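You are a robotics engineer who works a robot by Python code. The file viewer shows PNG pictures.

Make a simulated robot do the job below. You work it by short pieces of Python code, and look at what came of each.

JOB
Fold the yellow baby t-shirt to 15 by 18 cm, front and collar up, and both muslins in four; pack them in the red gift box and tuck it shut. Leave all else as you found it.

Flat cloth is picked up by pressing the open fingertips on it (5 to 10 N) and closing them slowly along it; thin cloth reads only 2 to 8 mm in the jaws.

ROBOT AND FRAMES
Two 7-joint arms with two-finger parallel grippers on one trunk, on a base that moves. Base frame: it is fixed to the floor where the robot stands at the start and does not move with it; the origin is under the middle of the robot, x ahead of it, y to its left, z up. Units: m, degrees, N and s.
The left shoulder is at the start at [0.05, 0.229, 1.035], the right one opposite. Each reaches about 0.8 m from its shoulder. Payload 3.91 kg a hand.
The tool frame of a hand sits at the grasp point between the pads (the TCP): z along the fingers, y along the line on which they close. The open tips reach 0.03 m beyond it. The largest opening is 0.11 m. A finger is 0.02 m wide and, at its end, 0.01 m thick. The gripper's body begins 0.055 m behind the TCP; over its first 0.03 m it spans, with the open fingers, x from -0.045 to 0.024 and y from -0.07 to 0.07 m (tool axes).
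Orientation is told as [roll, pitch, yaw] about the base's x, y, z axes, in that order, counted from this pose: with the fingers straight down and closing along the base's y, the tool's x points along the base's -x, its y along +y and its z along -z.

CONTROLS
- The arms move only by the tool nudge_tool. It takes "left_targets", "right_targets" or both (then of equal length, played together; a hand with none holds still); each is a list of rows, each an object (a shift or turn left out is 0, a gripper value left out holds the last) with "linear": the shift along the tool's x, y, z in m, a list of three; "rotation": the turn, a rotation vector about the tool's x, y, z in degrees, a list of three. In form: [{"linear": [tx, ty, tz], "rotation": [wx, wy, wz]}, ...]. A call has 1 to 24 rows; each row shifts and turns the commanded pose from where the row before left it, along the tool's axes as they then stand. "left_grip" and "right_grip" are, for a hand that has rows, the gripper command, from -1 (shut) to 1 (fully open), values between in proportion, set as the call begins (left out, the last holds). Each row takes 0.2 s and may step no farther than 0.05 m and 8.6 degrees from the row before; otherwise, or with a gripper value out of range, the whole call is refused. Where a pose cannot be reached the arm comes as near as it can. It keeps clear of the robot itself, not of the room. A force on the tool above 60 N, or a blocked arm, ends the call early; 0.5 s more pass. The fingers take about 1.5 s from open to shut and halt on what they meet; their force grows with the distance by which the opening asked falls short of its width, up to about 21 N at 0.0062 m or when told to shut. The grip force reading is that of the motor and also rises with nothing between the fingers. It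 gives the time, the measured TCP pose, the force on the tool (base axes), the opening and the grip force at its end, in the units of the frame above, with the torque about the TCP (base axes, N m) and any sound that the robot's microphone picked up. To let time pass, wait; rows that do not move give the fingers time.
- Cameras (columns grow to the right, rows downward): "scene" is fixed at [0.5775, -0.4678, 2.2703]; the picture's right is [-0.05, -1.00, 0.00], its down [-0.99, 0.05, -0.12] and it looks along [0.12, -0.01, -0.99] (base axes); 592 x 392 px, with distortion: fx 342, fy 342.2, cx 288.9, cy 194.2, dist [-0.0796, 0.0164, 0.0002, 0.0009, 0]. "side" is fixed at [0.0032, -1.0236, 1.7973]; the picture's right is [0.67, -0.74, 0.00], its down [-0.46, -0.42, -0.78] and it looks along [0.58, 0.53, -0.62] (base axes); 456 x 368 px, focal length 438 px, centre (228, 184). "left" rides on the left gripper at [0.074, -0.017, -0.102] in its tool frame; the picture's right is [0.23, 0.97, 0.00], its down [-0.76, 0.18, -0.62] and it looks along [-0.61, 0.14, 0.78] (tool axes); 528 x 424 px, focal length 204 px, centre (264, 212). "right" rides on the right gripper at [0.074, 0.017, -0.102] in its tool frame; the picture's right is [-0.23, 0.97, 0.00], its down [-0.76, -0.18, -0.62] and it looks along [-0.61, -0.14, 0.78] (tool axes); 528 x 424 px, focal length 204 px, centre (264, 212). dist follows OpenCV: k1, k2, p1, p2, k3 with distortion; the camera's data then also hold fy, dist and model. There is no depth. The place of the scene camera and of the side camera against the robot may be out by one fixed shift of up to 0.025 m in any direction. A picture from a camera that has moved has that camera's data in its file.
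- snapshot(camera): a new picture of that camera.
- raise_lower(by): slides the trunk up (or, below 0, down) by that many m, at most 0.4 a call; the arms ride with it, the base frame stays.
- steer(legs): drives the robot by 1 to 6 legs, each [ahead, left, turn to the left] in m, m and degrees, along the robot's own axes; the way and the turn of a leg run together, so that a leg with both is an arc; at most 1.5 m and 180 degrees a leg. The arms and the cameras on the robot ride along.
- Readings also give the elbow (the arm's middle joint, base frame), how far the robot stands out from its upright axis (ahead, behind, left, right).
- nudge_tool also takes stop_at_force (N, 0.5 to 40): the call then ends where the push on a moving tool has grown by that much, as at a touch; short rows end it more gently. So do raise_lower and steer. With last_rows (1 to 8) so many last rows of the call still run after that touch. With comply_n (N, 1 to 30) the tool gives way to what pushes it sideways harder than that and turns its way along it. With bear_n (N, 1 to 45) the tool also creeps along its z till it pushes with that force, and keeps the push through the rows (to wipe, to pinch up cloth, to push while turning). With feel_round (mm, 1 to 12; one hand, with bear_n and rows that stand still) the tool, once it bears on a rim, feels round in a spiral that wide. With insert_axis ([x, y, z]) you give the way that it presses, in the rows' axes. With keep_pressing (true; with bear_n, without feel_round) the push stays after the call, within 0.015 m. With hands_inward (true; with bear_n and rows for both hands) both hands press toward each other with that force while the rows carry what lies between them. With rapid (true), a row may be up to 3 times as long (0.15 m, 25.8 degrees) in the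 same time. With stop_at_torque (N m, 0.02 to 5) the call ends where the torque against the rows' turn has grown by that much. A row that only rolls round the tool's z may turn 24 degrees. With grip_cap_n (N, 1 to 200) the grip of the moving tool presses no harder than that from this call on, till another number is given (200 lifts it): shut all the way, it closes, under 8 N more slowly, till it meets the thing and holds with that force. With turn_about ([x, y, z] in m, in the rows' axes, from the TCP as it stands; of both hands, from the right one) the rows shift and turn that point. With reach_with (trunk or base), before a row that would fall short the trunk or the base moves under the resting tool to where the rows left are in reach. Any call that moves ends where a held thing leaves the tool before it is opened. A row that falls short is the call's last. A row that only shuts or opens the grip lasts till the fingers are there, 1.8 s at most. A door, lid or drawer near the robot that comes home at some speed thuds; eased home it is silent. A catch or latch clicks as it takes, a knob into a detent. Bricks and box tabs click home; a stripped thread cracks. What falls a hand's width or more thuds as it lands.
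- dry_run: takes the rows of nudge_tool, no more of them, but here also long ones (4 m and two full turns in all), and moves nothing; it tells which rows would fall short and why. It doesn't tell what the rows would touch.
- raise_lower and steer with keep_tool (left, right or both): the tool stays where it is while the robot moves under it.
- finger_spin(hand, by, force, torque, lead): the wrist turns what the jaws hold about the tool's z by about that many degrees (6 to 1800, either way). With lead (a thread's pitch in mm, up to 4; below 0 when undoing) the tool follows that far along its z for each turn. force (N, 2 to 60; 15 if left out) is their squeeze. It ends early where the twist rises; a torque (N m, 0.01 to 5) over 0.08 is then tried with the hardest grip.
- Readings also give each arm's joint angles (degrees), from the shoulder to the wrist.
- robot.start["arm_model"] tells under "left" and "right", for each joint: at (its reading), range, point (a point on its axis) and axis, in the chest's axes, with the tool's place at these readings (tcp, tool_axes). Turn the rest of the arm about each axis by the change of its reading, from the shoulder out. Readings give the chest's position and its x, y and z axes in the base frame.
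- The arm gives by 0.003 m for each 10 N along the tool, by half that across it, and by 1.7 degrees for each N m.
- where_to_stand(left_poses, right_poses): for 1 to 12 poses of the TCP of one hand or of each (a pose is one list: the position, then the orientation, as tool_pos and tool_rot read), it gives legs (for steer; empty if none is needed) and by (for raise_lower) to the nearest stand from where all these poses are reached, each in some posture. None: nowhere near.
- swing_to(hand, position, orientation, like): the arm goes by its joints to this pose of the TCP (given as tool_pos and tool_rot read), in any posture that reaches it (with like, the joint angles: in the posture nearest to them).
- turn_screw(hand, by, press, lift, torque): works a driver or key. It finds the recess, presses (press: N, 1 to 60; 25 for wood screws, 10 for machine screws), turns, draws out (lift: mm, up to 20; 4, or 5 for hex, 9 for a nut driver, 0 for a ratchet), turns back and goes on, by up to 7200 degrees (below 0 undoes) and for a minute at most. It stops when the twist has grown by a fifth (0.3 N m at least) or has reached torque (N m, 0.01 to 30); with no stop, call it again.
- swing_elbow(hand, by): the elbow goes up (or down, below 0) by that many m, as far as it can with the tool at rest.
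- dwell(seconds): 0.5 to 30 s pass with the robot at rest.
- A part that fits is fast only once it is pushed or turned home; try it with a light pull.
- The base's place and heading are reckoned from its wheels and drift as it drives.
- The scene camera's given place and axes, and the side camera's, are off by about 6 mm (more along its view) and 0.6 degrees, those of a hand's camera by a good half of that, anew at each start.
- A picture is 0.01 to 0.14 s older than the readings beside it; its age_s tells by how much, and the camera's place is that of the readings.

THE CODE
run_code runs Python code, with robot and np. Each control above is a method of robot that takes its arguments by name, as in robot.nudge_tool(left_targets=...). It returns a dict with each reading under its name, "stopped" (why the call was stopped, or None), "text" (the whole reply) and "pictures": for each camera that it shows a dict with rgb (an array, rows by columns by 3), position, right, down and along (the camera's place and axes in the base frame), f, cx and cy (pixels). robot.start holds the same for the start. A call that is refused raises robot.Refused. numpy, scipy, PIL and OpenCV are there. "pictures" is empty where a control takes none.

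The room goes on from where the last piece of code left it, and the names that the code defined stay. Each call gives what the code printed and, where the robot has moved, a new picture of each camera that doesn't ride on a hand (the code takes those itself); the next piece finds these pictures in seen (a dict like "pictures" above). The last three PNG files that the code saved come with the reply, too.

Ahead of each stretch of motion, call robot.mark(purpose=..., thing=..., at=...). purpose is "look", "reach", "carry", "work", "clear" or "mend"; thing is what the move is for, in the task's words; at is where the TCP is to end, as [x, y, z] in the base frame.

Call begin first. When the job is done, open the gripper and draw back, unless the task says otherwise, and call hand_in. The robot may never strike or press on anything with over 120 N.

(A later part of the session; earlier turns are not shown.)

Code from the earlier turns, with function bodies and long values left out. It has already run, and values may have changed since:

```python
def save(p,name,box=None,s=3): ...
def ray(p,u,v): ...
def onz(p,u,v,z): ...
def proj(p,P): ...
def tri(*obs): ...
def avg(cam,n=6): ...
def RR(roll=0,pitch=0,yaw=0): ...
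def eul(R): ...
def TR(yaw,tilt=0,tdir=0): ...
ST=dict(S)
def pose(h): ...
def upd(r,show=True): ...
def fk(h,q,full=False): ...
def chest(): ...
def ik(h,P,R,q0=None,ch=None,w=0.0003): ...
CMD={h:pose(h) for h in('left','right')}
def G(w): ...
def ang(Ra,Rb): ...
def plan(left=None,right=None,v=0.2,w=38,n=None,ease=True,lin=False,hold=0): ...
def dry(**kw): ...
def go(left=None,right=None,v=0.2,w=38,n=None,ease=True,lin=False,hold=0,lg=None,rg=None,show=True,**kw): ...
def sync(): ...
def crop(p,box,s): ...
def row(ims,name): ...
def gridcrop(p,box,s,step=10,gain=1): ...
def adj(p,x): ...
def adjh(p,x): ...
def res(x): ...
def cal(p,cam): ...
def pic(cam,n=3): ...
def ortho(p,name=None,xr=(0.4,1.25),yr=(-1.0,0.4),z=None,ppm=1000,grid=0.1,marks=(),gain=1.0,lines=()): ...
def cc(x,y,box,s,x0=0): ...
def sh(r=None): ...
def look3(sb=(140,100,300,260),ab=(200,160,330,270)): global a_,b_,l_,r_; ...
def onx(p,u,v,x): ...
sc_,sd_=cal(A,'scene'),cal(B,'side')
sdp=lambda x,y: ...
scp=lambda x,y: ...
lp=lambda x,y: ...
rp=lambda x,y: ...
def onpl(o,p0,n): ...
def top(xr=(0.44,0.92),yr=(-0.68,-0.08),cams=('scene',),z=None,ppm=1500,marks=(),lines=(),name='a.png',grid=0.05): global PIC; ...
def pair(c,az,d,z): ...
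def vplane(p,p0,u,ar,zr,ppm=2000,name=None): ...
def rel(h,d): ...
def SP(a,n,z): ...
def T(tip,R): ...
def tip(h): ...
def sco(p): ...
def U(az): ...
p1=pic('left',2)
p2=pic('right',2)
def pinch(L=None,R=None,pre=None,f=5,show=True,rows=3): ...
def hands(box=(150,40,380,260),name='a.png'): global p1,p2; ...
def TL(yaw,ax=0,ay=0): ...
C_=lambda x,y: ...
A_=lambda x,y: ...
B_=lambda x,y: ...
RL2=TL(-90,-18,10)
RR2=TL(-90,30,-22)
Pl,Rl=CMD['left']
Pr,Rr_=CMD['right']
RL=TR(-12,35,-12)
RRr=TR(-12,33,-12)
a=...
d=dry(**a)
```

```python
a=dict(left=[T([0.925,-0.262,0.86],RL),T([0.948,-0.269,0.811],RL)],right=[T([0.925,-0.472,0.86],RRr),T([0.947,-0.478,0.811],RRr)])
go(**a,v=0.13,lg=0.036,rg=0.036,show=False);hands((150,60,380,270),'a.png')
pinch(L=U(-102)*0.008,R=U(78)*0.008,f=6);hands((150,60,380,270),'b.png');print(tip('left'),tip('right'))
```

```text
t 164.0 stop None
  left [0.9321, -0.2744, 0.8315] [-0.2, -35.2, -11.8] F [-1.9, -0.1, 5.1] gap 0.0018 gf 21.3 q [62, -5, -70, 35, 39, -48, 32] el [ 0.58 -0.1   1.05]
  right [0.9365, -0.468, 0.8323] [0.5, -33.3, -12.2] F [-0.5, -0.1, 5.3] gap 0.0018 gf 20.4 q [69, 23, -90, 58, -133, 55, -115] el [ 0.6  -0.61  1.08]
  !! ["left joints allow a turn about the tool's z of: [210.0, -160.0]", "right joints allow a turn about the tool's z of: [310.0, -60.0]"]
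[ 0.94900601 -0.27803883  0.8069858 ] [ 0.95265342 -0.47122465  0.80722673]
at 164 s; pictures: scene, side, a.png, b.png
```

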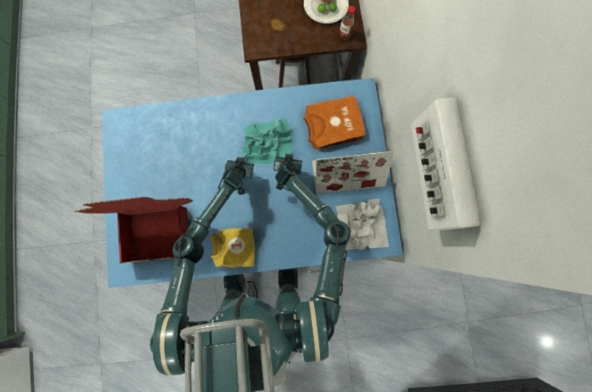

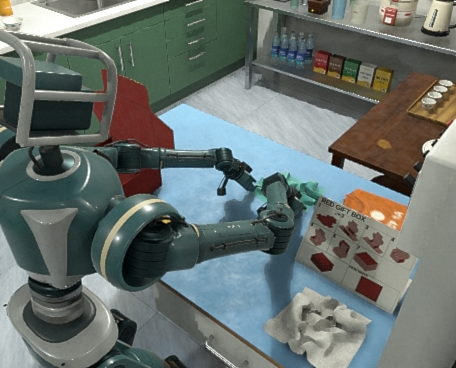

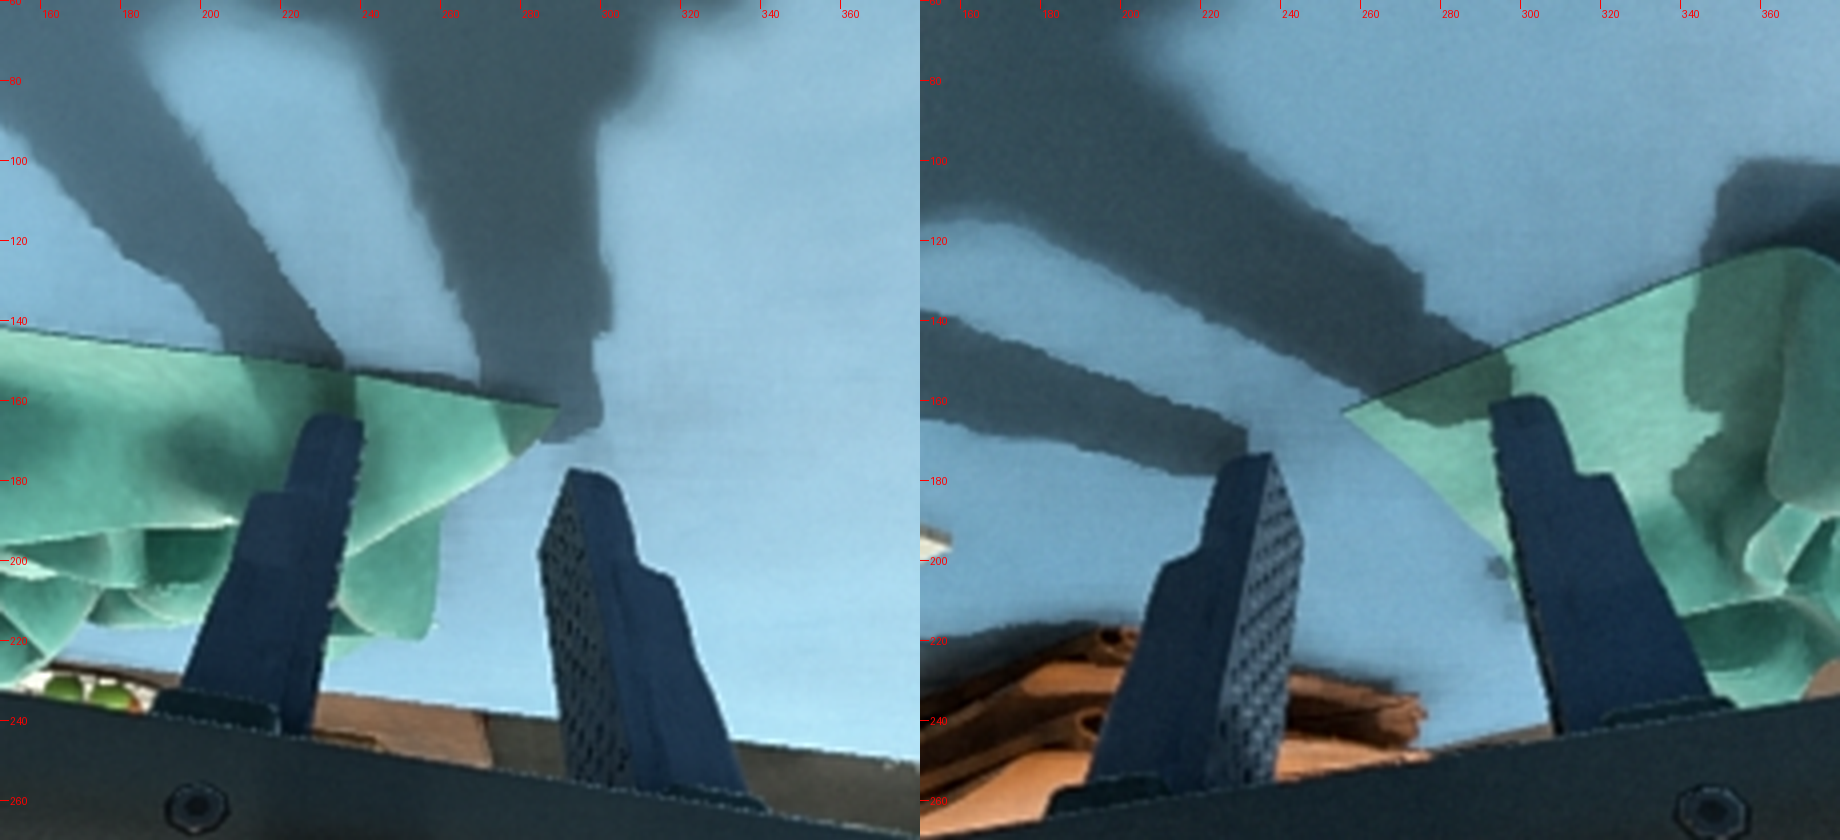

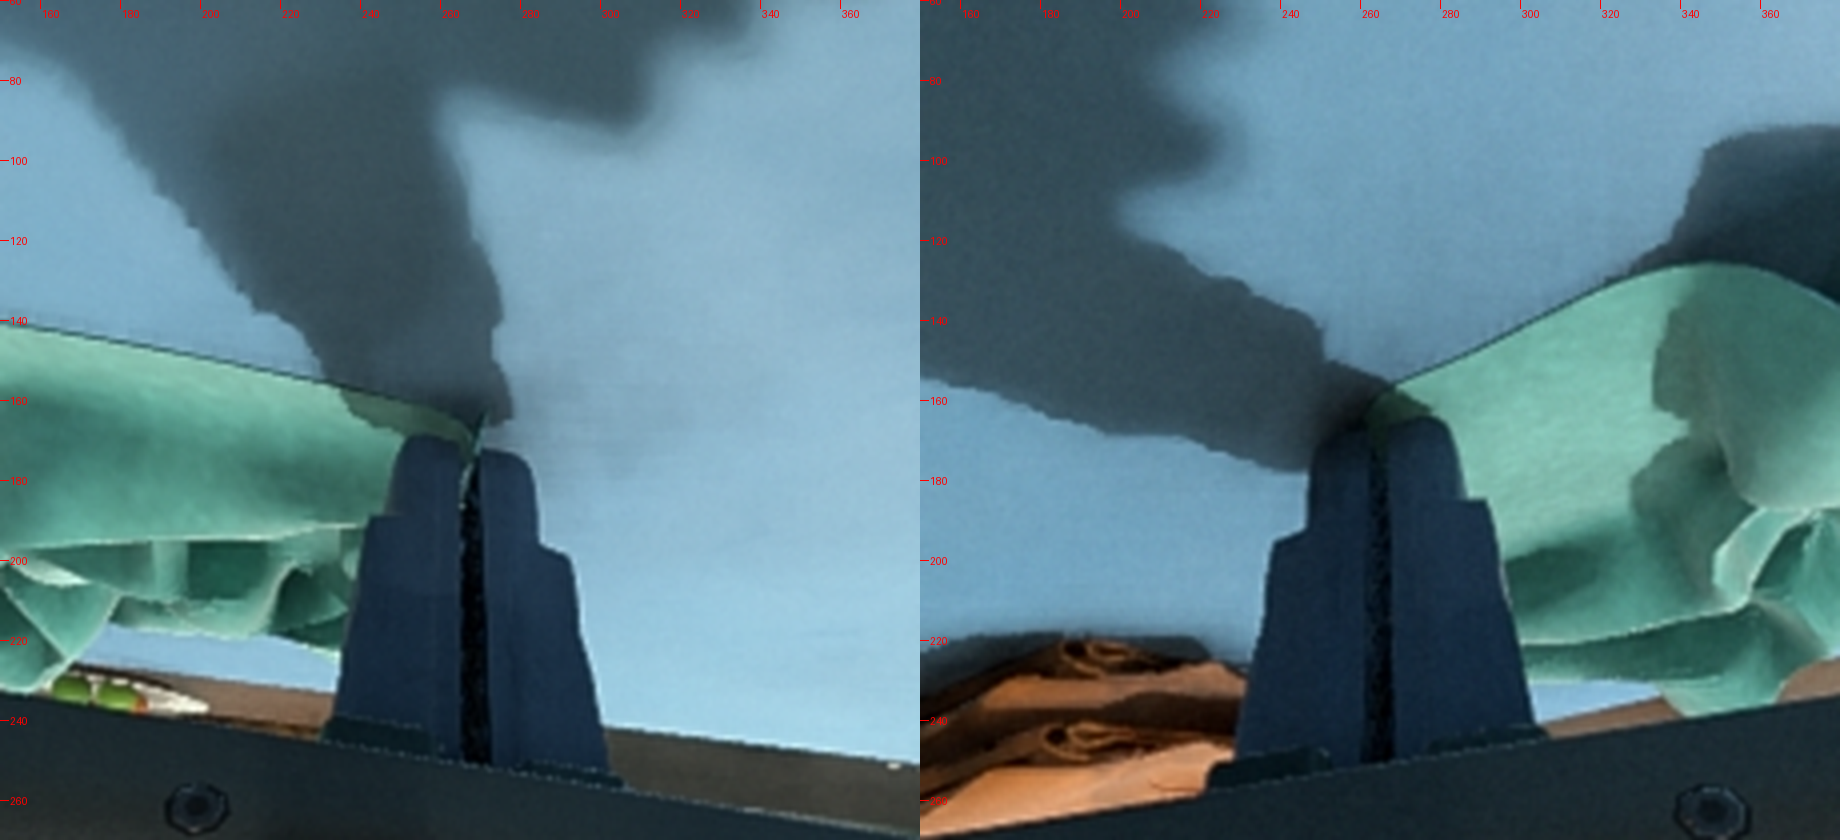

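```python
robot.mark(purpose='work',thing='green muslin',at=[0.82,-0.25,1.12])
a=dict(left=[T([0.925,-0.268,0.87],RL),T([0.87,-0.256,1.0],TR(-6,30,-6)),T([0.84,-0.25,1.10],TR(3,25,3))],right=[T([0.93,-0.470,0.87],RRr),T([0.88,-0.465,1.0],TR(-6,30,-6)),T([0.851,-0.462,1.10],TR(3,25,3))])
d=dry(**a)
if 'every row' in d['text']:
    r=go(**a,v=0.16);hands((0,0,528,300),'a.png')
    b_=pic('side',4);a_=pic('scene',3)
    row([vplane(b_,[0.83,0,0],[0.052,-0.9986,0],(0.15,0.58),(0.78,1.16),ppm=2000),gridcrop(a_,(220,130,320,215),9)],'b.png')
```

```text
dry 9 rows: every row is in reach
t 166.8 stop None
  left [0.8293, -0.251, 1.1255] [0.1, -24.7, 2.8] F [-0.9, -0.5, 0.3] gap 0.0018 gf 20.3 q [83, 6, -58, 77, 52, -106, 56] el [ 0.61 -0.03  1.16]
  right [0.8411, -0.4603, 1.1229] [-0.2, -24.6, 3.2] F [0.7, 0.6, -0.9] gap 0.0018 gf 20.9 q [96, 39, -78, 91, -105, 90, -130] el [ 0.58 -0.69  1.21]
  !! ["left joints allow a turn about the tool's z of: [230.0, -120.0]", "right joints allow a turn about the tool's z of: [310.0, -40.0]"]
  off right [ 0.0028  0.0024 -0.0043] 0.5
at 168 s; pictures: scene, side, a.png, b.png
```

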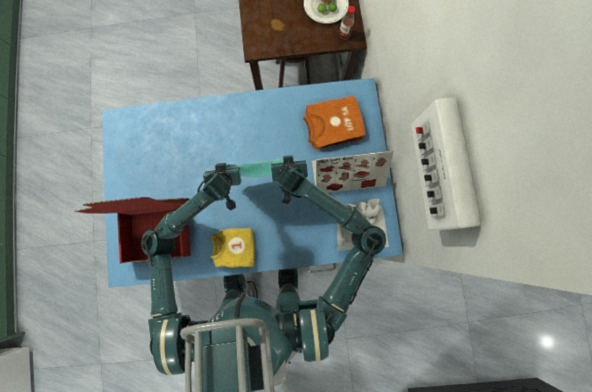

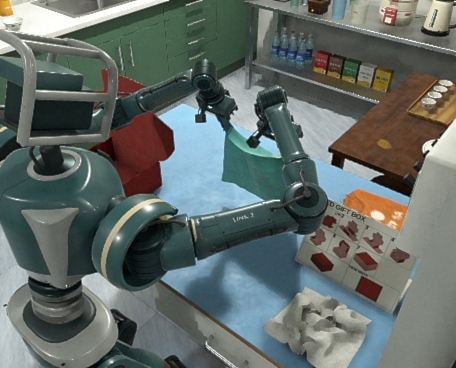

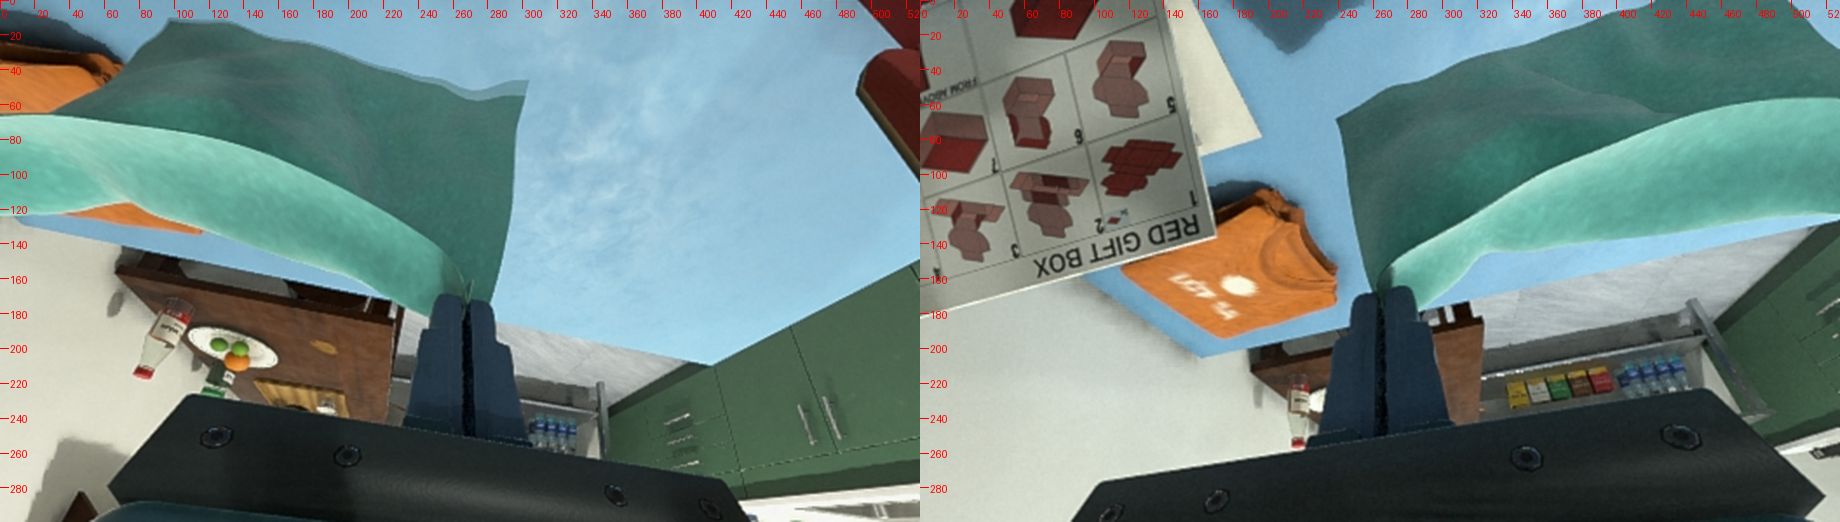

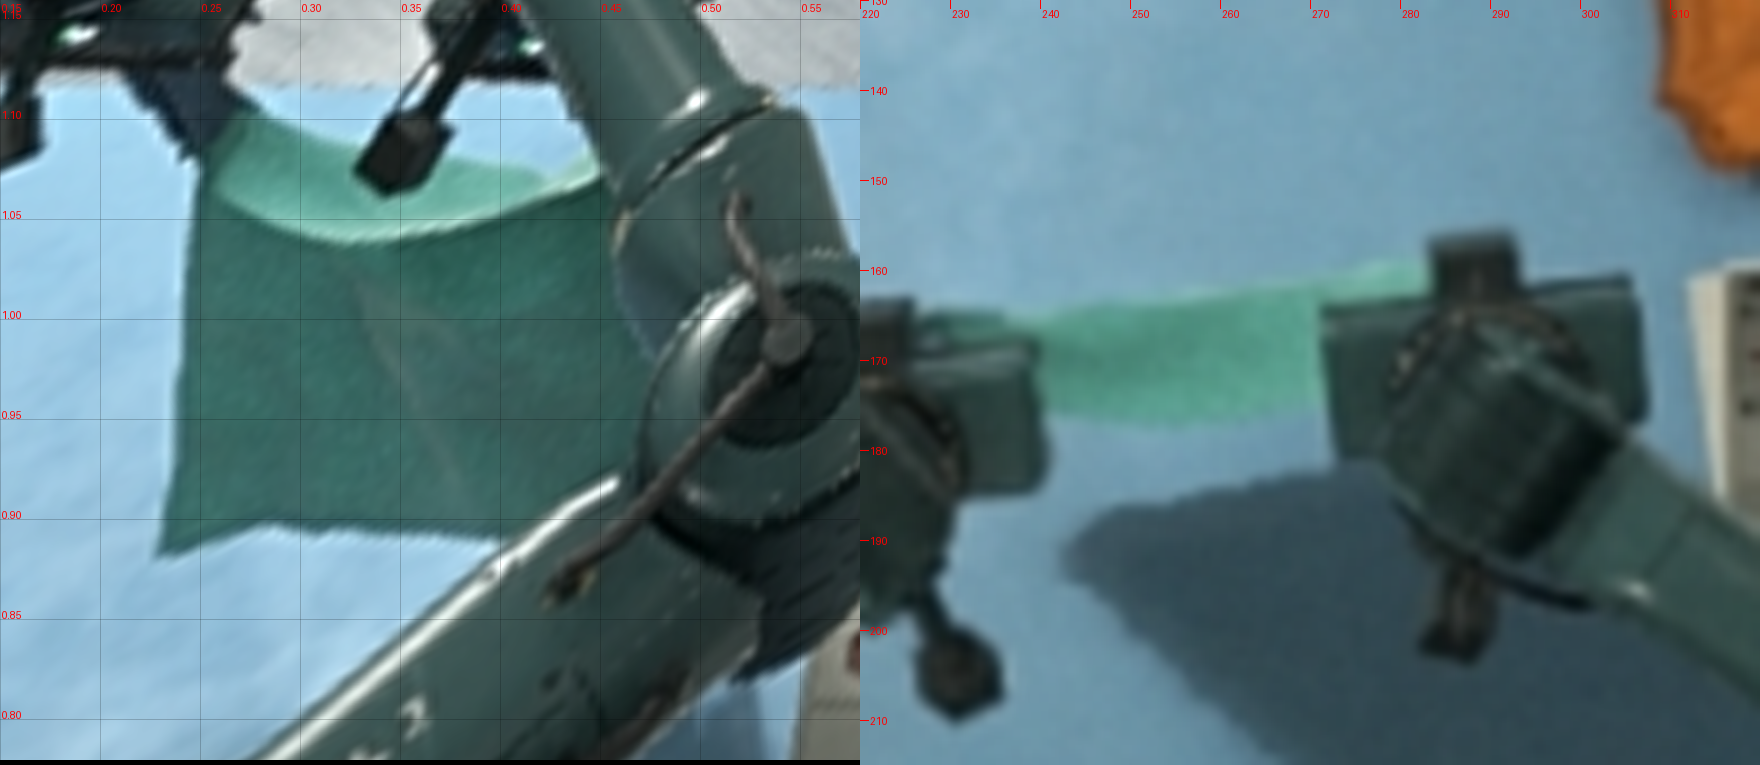

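```python
s_=920/528
bl=tri((p1,529/s_,80/s_),(b_,*proj(b_,[0.83+0.052*0.227,-0.9986*0.227,0.882])[0]));br=tri((p1,169/s_,18/s_),(p2,(1337-920)/s_,119/s_))
print(bl,br,np.linalg.norm(bl[0]-br[0]));print(tip('left'),tip('right'))
```

```text
(array([ 0.8508, -0.2171,  0.8713]), [0.0009, 0.0009]) (array([ 0.9037, -0.4881,  0.8528]), [0.0023, 0.0023]) 0.2767339155217517
[ 0.84181847 -0.25033532  1.0982448 ] [ 0.85357472 -0.45970744  1.09562308]
at 168 s; pictures: none, as the robot has not moved
```

```python
def two(c,d,az=93,RL=None,RR_=None):
    c=np.array(c,float);return T(c+U(az)*d/2,RL),T(c-U(az)*d/2,RL if RR_ is None else RR_)
def go2(pts,**kw):
    a=dict(left=[p[0] for p in pts],right=[p[1] for p in pts]);d=dry(**a)
    if 'every row' in d['text']: return go(**a,**kw)
R25=TR(3,25,3)
r=go2([two([0.76,-0.345,1.10],0.222,RL=R25),two([0.665,-0.338,1.075],0.226,RL=TR(3,20,3))],v=0.13)
if r:
  r=go2([two([0.695,-0.336,1.035],0.226,RL=TR(3,20,3)),two([0.755,-0.333,0.982],0.226,RL=TR(3,20,3)),two([0.805,-0.33,0.93],0.226,RL=TR(3,20,3))],v=0.09)
  hands((0,0,528,300),'b.png')
  top(cams=('left','right'),z=0.803,xr=(0.60,0.92),yr=(-0.52,-0.16),ppm=2400,name='a.png')
```

```text
dry 6 rows: every row is in reach
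t 170.1 stop None
  left [0.6486, -0.2255, 1.1026] [0.2, -20.2, 3.0] F [-0.7, -0.8, 0.3] gap 0.0018 gf 21.0 q [98, 26, -78, 119, 83, -101, 92] el [0.58 0.07 1.23]
  right [0.6602, -0.4517, 1.1031] [0.0, -20.1, 2.8] F [0.5, 0.8, -0.6] gap 0.0018 gf 20.5 q [95, 52, -74, 129, -95, 99, -104] el [ 0.54 -0.74  1.21]
  !! ["left joints allow a turn about the tool's z of: [260.0, -80.0]", "right joints allow a turn about the tool's z of: [270.0, -70.0]"]
dry 7 rows: every row is in reach
t 173.6 stop None
  left [0.7883, -0.2181, 0.9579] [-0.2, -20.0, 3.1] F [-0.8, -0.6, 0.3] gap 0.0018 gf 20.6 q [84, 22, -90, 91, 65, -81, 72] el [0.59 0.05 1.15]
  right [0.8005, -0.4428, 0.9585] [0.0, -20.1, 3.0] F [0.3, 0.5, -0.7] gap 0.0018 gf 20.9 q [80, 42, -85, 100, -115, 79, -120] el [ 0.57 -0.7   1.14]
  !! ["left joints allow a turn about the tool's z of: [250.0, -160.0]", "right joints allow a turn about the tool's z of: [330.0, -50.0]"]
at 174 s; pictures: scene, side, b.png, a.png
```

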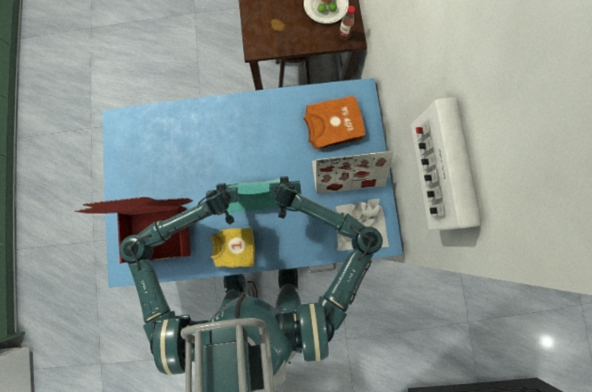

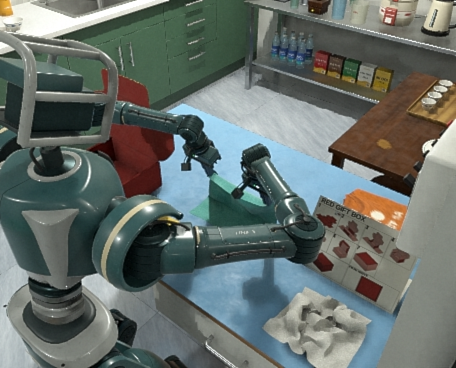

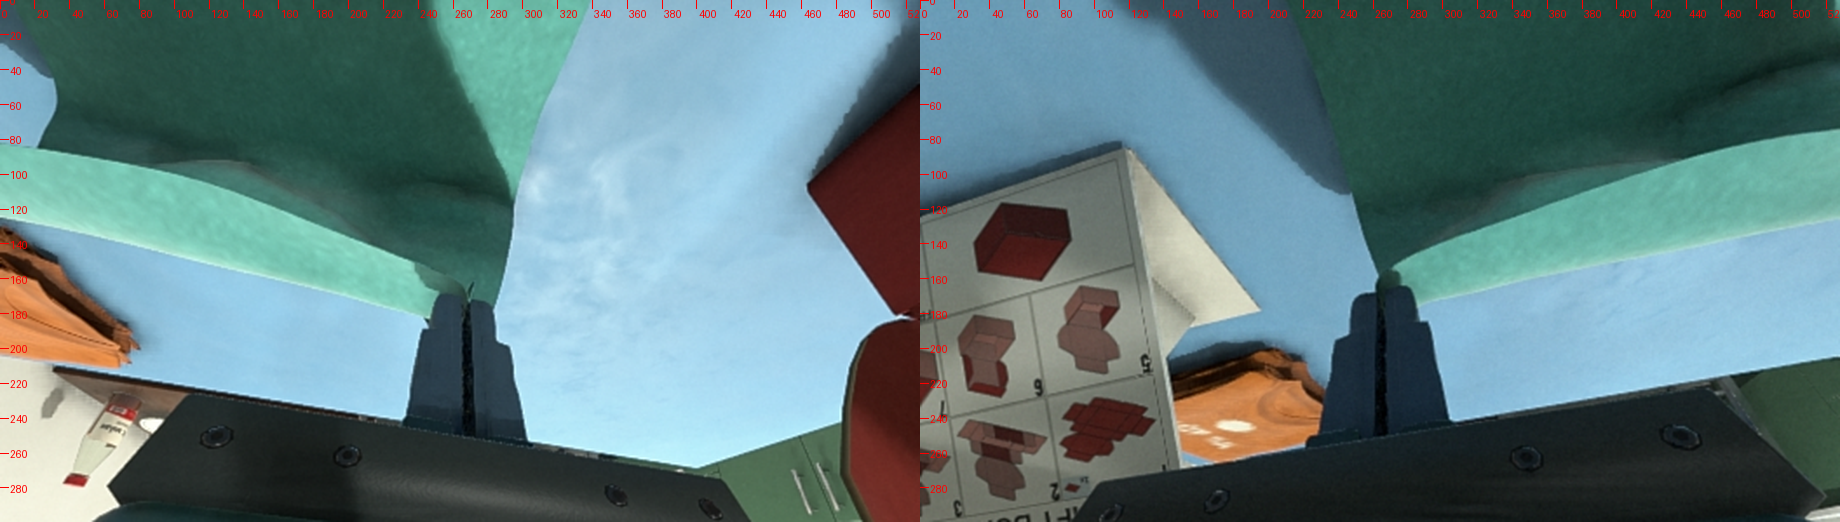

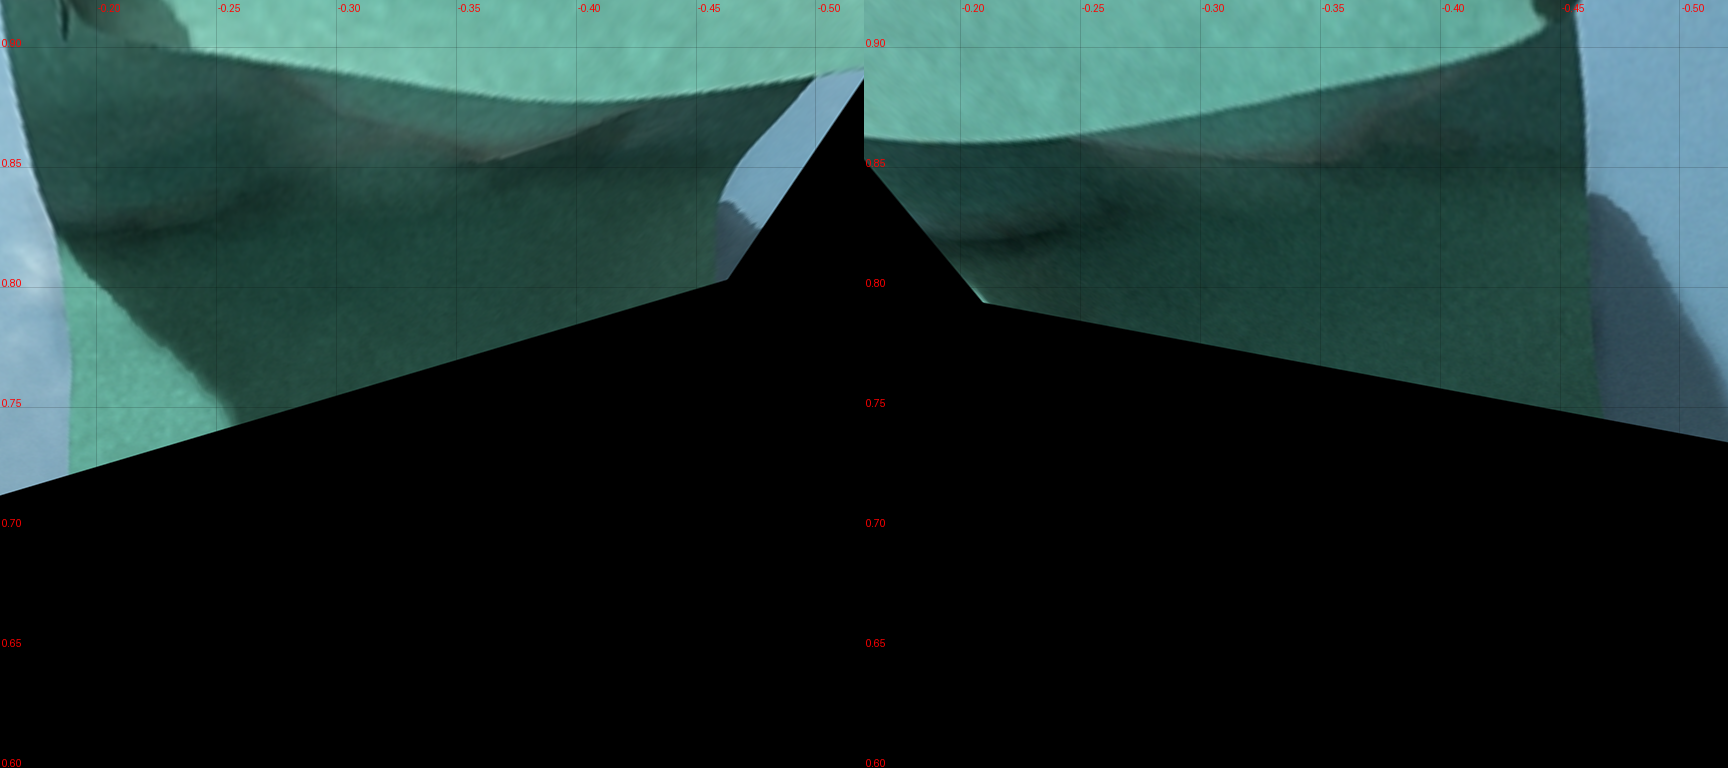

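```python
import inspect
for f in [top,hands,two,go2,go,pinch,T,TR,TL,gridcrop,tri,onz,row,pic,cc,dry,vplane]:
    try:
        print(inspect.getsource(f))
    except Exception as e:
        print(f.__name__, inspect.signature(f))
print(ST.keys())
print(tip('left'),tip('right'))
top((0.45,1.0),(-0.75,-0.05),('scene','side'),0.805,1100,True,'t.png')
```

```text
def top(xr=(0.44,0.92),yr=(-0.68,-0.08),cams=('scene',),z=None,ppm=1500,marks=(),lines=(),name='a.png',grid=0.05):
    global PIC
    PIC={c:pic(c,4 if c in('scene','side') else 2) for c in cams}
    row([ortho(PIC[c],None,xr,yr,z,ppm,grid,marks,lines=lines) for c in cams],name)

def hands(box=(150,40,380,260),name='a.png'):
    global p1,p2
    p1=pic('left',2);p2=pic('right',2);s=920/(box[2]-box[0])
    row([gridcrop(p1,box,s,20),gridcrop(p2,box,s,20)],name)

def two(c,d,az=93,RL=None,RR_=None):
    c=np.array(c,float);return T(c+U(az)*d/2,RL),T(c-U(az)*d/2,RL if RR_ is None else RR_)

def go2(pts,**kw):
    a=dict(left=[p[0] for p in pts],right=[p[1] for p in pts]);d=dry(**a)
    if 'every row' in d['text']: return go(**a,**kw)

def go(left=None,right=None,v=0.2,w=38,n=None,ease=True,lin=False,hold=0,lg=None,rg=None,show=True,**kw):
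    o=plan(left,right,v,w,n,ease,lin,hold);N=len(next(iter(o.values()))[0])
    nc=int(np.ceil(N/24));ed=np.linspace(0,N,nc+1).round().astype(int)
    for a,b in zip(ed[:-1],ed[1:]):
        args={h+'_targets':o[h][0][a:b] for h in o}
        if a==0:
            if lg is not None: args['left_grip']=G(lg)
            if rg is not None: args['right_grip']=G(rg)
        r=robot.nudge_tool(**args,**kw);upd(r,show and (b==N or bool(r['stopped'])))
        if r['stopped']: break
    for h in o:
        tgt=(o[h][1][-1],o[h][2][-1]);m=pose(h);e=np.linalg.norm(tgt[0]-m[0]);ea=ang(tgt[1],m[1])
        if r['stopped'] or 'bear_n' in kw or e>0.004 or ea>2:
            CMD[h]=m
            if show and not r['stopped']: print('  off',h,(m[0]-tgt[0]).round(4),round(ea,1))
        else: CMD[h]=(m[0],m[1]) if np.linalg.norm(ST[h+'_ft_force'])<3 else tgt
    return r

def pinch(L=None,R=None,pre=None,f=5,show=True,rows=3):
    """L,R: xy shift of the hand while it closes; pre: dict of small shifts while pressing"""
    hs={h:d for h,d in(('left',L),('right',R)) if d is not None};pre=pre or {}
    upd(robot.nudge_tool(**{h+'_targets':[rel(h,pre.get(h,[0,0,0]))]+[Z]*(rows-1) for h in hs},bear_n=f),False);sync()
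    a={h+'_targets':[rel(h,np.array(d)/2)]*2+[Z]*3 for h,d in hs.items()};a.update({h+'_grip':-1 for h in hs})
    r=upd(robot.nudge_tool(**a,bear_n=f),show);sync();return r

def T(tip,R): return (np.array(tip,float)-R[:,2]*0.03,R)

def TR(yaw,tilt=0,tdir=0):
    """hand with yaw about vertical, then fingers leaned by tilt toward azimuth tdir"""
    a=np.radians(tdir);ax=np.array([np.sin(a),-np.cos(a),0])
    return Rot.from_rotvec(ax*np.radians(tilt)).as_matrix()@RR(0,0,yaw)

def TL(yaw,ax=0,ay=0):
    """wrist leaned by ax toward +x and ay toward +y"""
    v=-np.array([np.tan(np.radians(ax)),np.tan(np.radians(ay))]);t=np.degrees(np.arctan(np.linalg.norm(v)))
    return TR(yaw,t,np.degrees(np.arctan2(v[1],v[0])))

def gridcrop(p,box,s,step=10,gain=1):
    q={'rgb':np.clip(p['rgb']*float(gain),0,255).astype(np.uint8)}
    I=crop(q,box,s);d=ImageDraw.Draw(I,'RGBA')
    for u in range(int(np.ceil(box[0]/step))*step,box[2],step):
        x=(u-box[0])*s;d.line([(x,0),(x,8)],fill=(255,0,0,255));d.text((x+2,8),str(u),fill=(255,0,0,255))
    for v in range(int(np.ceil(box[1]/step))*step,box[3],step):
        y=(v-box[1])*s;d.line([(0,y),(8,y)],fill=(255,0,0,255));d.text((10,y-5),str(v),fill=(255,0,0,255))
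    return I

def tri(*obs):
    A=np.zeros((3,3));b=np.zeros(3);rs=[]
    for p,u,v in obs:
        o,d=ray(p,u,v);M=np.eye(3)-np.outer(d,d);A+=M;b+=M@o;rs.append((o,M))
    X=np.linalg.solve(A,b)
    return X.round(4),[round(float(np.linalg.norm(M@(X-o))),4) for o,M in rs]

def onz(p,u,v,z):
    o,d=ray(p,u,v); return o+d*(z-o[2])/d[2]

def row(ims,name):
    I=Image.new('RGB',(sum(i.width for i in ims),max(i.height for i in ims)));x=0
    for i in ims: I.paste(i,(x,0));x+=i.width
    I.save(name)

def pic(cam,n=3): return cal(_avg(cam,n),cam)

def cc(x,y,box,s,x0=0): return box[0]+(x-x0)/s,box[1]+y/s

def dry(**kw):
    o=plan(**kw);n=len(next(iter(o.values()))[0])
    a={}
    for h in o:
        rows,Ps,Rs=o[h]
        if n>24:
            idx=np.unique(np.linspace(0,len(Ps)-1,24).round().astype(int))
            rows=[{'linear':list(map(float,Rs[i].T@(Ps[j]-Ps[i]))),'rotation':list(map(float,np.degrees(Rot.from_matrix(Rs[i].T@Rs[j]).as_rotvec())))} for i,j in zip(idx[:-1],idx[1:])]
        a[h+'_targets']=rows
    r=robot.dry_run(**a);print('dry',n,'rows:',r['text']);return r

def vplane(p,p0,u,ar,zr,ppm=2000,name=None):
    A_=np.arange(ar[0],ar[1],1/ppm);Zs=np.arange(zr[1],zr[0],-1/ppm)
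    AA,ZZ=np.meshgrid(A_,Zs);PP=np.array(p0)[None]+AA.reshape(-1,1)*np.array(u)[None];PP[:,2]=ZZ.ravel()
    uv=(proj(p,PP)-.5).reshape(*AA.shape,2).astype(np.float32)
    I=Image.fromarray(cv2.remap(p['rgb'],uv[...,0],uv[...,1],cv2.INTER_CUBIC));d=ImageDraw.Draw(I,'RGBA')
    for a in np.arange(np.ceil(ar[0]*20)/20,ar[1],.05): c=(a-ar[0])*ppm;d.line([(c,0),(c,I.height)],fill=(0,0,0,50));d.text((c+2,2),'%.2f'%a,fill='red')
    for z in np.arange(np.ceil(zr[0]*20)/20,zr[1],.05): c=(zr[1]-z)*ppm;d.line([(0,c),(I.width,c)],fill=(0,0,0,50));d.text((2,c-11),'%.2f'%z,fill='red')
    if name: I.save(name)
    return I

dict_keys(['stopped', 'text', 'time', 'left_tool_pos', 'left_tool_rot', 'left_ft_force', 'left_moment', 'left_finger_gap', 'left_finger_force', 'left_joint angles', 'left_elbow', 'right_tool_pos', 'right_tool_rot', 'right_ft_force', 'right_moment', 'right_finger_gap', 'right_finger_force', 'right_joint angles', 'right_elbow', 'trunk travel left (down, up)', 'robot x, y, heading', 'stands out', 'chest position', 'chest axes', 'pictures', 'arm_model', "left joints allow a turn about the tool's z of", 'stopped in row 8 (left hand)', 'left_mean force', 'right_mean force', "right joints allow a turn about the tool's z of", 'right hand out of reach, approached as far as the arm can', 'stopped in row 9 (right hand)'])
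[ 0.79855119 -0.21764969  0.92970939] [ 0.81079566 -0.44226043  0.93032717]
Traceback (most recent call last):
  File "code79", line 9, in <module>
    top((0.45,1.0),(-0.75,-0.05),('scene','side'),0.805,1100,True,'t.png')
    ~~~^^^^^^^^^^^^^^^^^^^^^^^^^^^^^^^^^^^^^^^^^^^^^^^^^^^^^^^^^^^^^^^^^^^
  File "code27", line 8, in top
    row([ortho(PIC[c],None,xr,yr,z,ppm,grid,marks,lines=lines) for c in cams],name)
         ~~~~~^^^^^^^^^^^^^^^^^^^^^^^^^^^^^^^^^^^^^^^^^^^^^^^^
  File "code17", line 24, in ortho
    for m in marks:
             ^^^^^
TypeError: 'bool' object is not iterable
at 174 s; pictures: none, as the robot has not moved
```

```python
top((0.45,1.0),(-0.75,-0.05),('scene','side'),z=0.805,ppm=1200,name='t.png')
hands((100,20,430,300),'h.png')
```

```text
at 174 s; pictures: t.png, h.png
```

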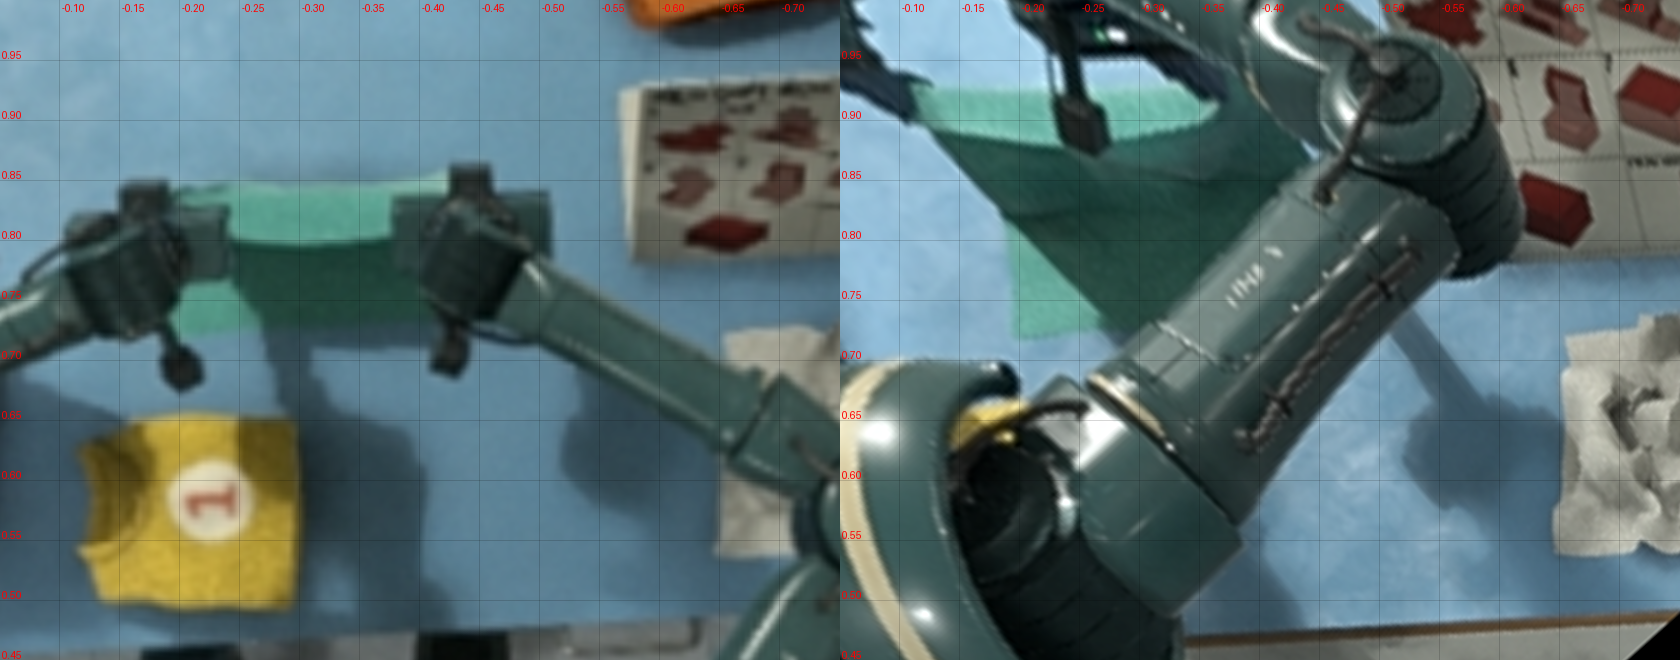

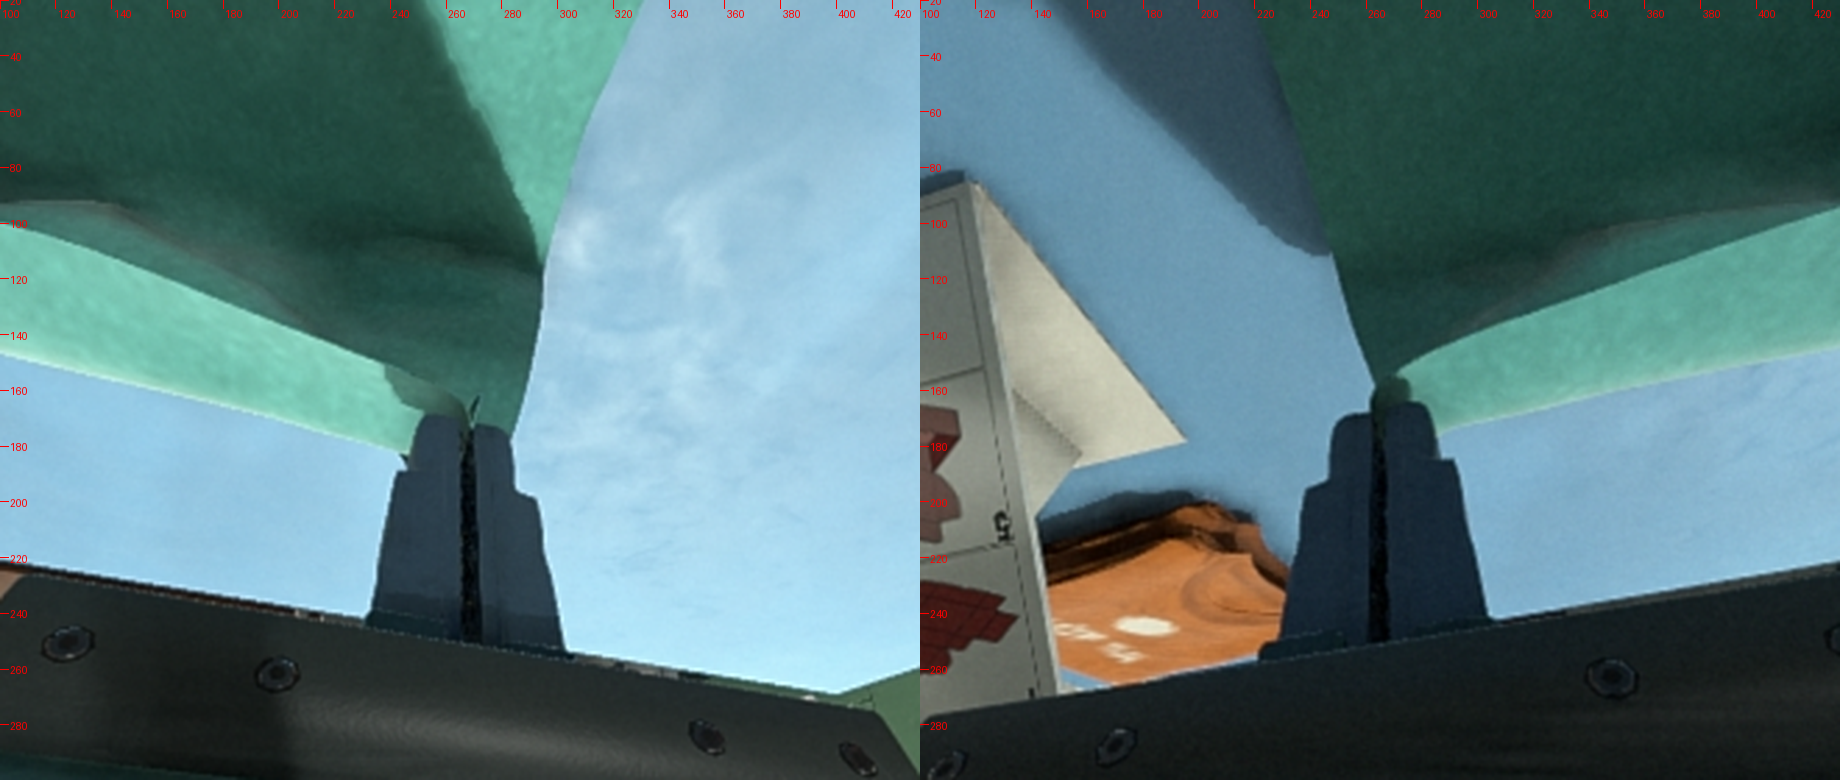

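```python
ps=pic('side',4);pc=pic('scene',4)
print(proj(ps,np.array([tip('left'),tip('right'),[0.72,-0.195,0.803],[0.83,-0.19,0.803]])))
row([gridcrop(ps,(180,130,320,250),7,10,1.3)],'s.png')
p1=pic('left',2);p2=pic('right',2)
row([gridcrop(p1,(0,0,528,424),1.7,40,1.3),gridcrop(p2,(0,0,528,424),1.7,40,1.3)],'h.png')
```

```text
[[209.71753488 173.92441755]
 [267.38149313 202.50784829]
 [189.60129136 212.36160877]
 [211.48788259 195.66531413]]
at 174 s; pictures: s.png, h.png
```

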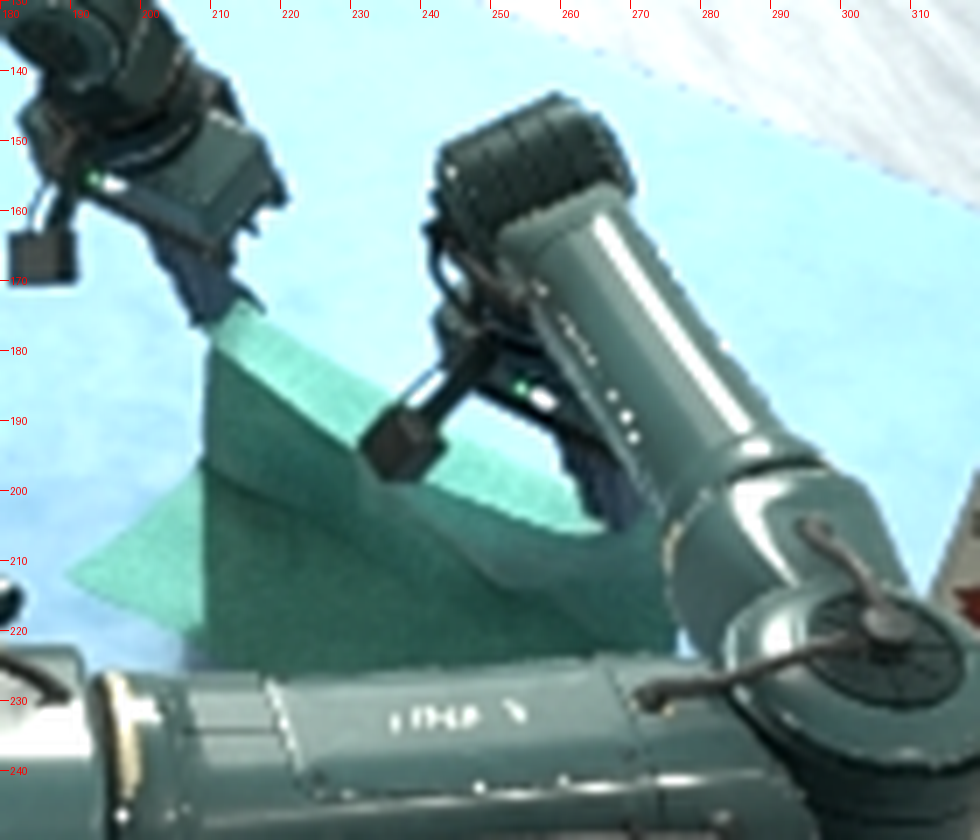

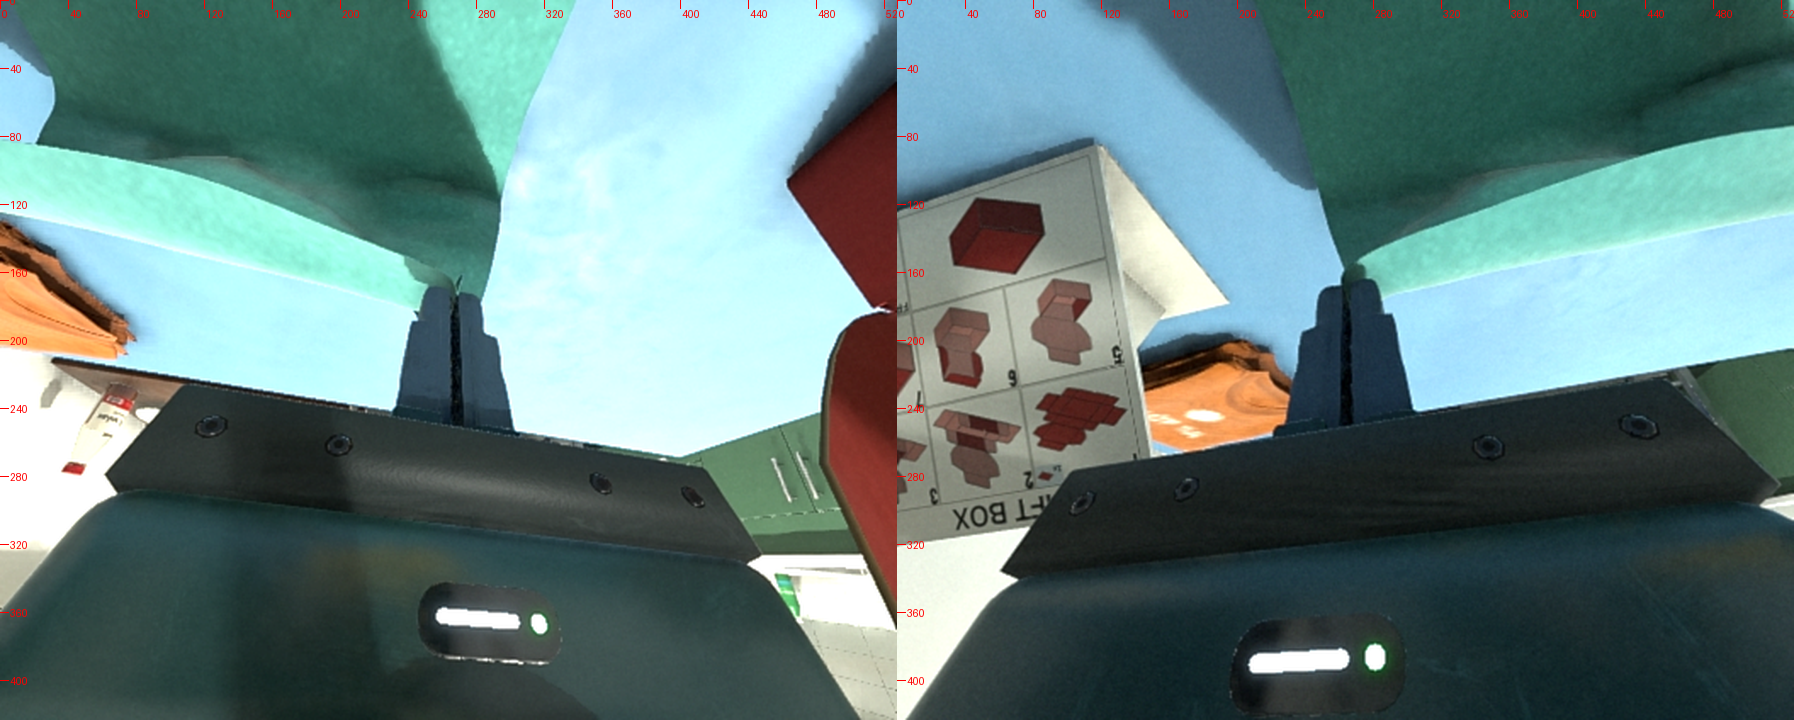

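```python
print(onz(ps,189,212,0.803), ST['left_elbow'],ST['right_elbow'])
robot.mark(purpose='work',thing='green muslin, first fold',at=[0.74,-0.22,0.842])
pts=[two((0.786,-0.331,0.888),0.227,RL=TL(3,-14,2),RR_=TL(3,-14,-6)),
     two((0.763,-0.332,0.846),0.228,RL=TL(3,-7,4),RR_=TL(3,-7,-14)),
     two((0.746,-0.333,0.814),0.229,RL=TL(3,0,6),RR_=TL(3,0,-20))]
r=go2(pts,v=0.12)
top((0.45,1.0),(-0.75,-0.05),('scene','side'),z=0.805,ppm=1200,name='t.png')
hands((100,20,430,300),'h.png')
```

```text
[ 0.71993775 -0.19232892  0.803     ] [0.5871, 0.0469, 1.1512] [0.574, -0.7, 1.142]
dry 5 rows: every row is in reach
t 175.9 stop None
  left [0.7398, -0.2161, 0.8437] [-6.0, 0.3, 3.3] F [0.4, -1.4, 0.4] gap 0.0018 gf 21.7 q [71, 22, -90, 83, 76, -75, 62] el [0.57 0.05 1.09]
  right [0.7519, -0.4575, 0.8418] [19.9, -1.1, 2.5] F [0.1, 1.4, -0.4] gap 0.0018 gf 21.2 q [64, 47, -82, 90, -93, 64, -140] el [ 0.54 -0.72  1.09]
  !! ["left joints allow a turn about the tool's z of: [230.0, -110.0]", "right joints allow a turn about the tool's z of: [310.0, -30.0]"]
at 176 s; pictures: scene, side, t.png, h.png
```

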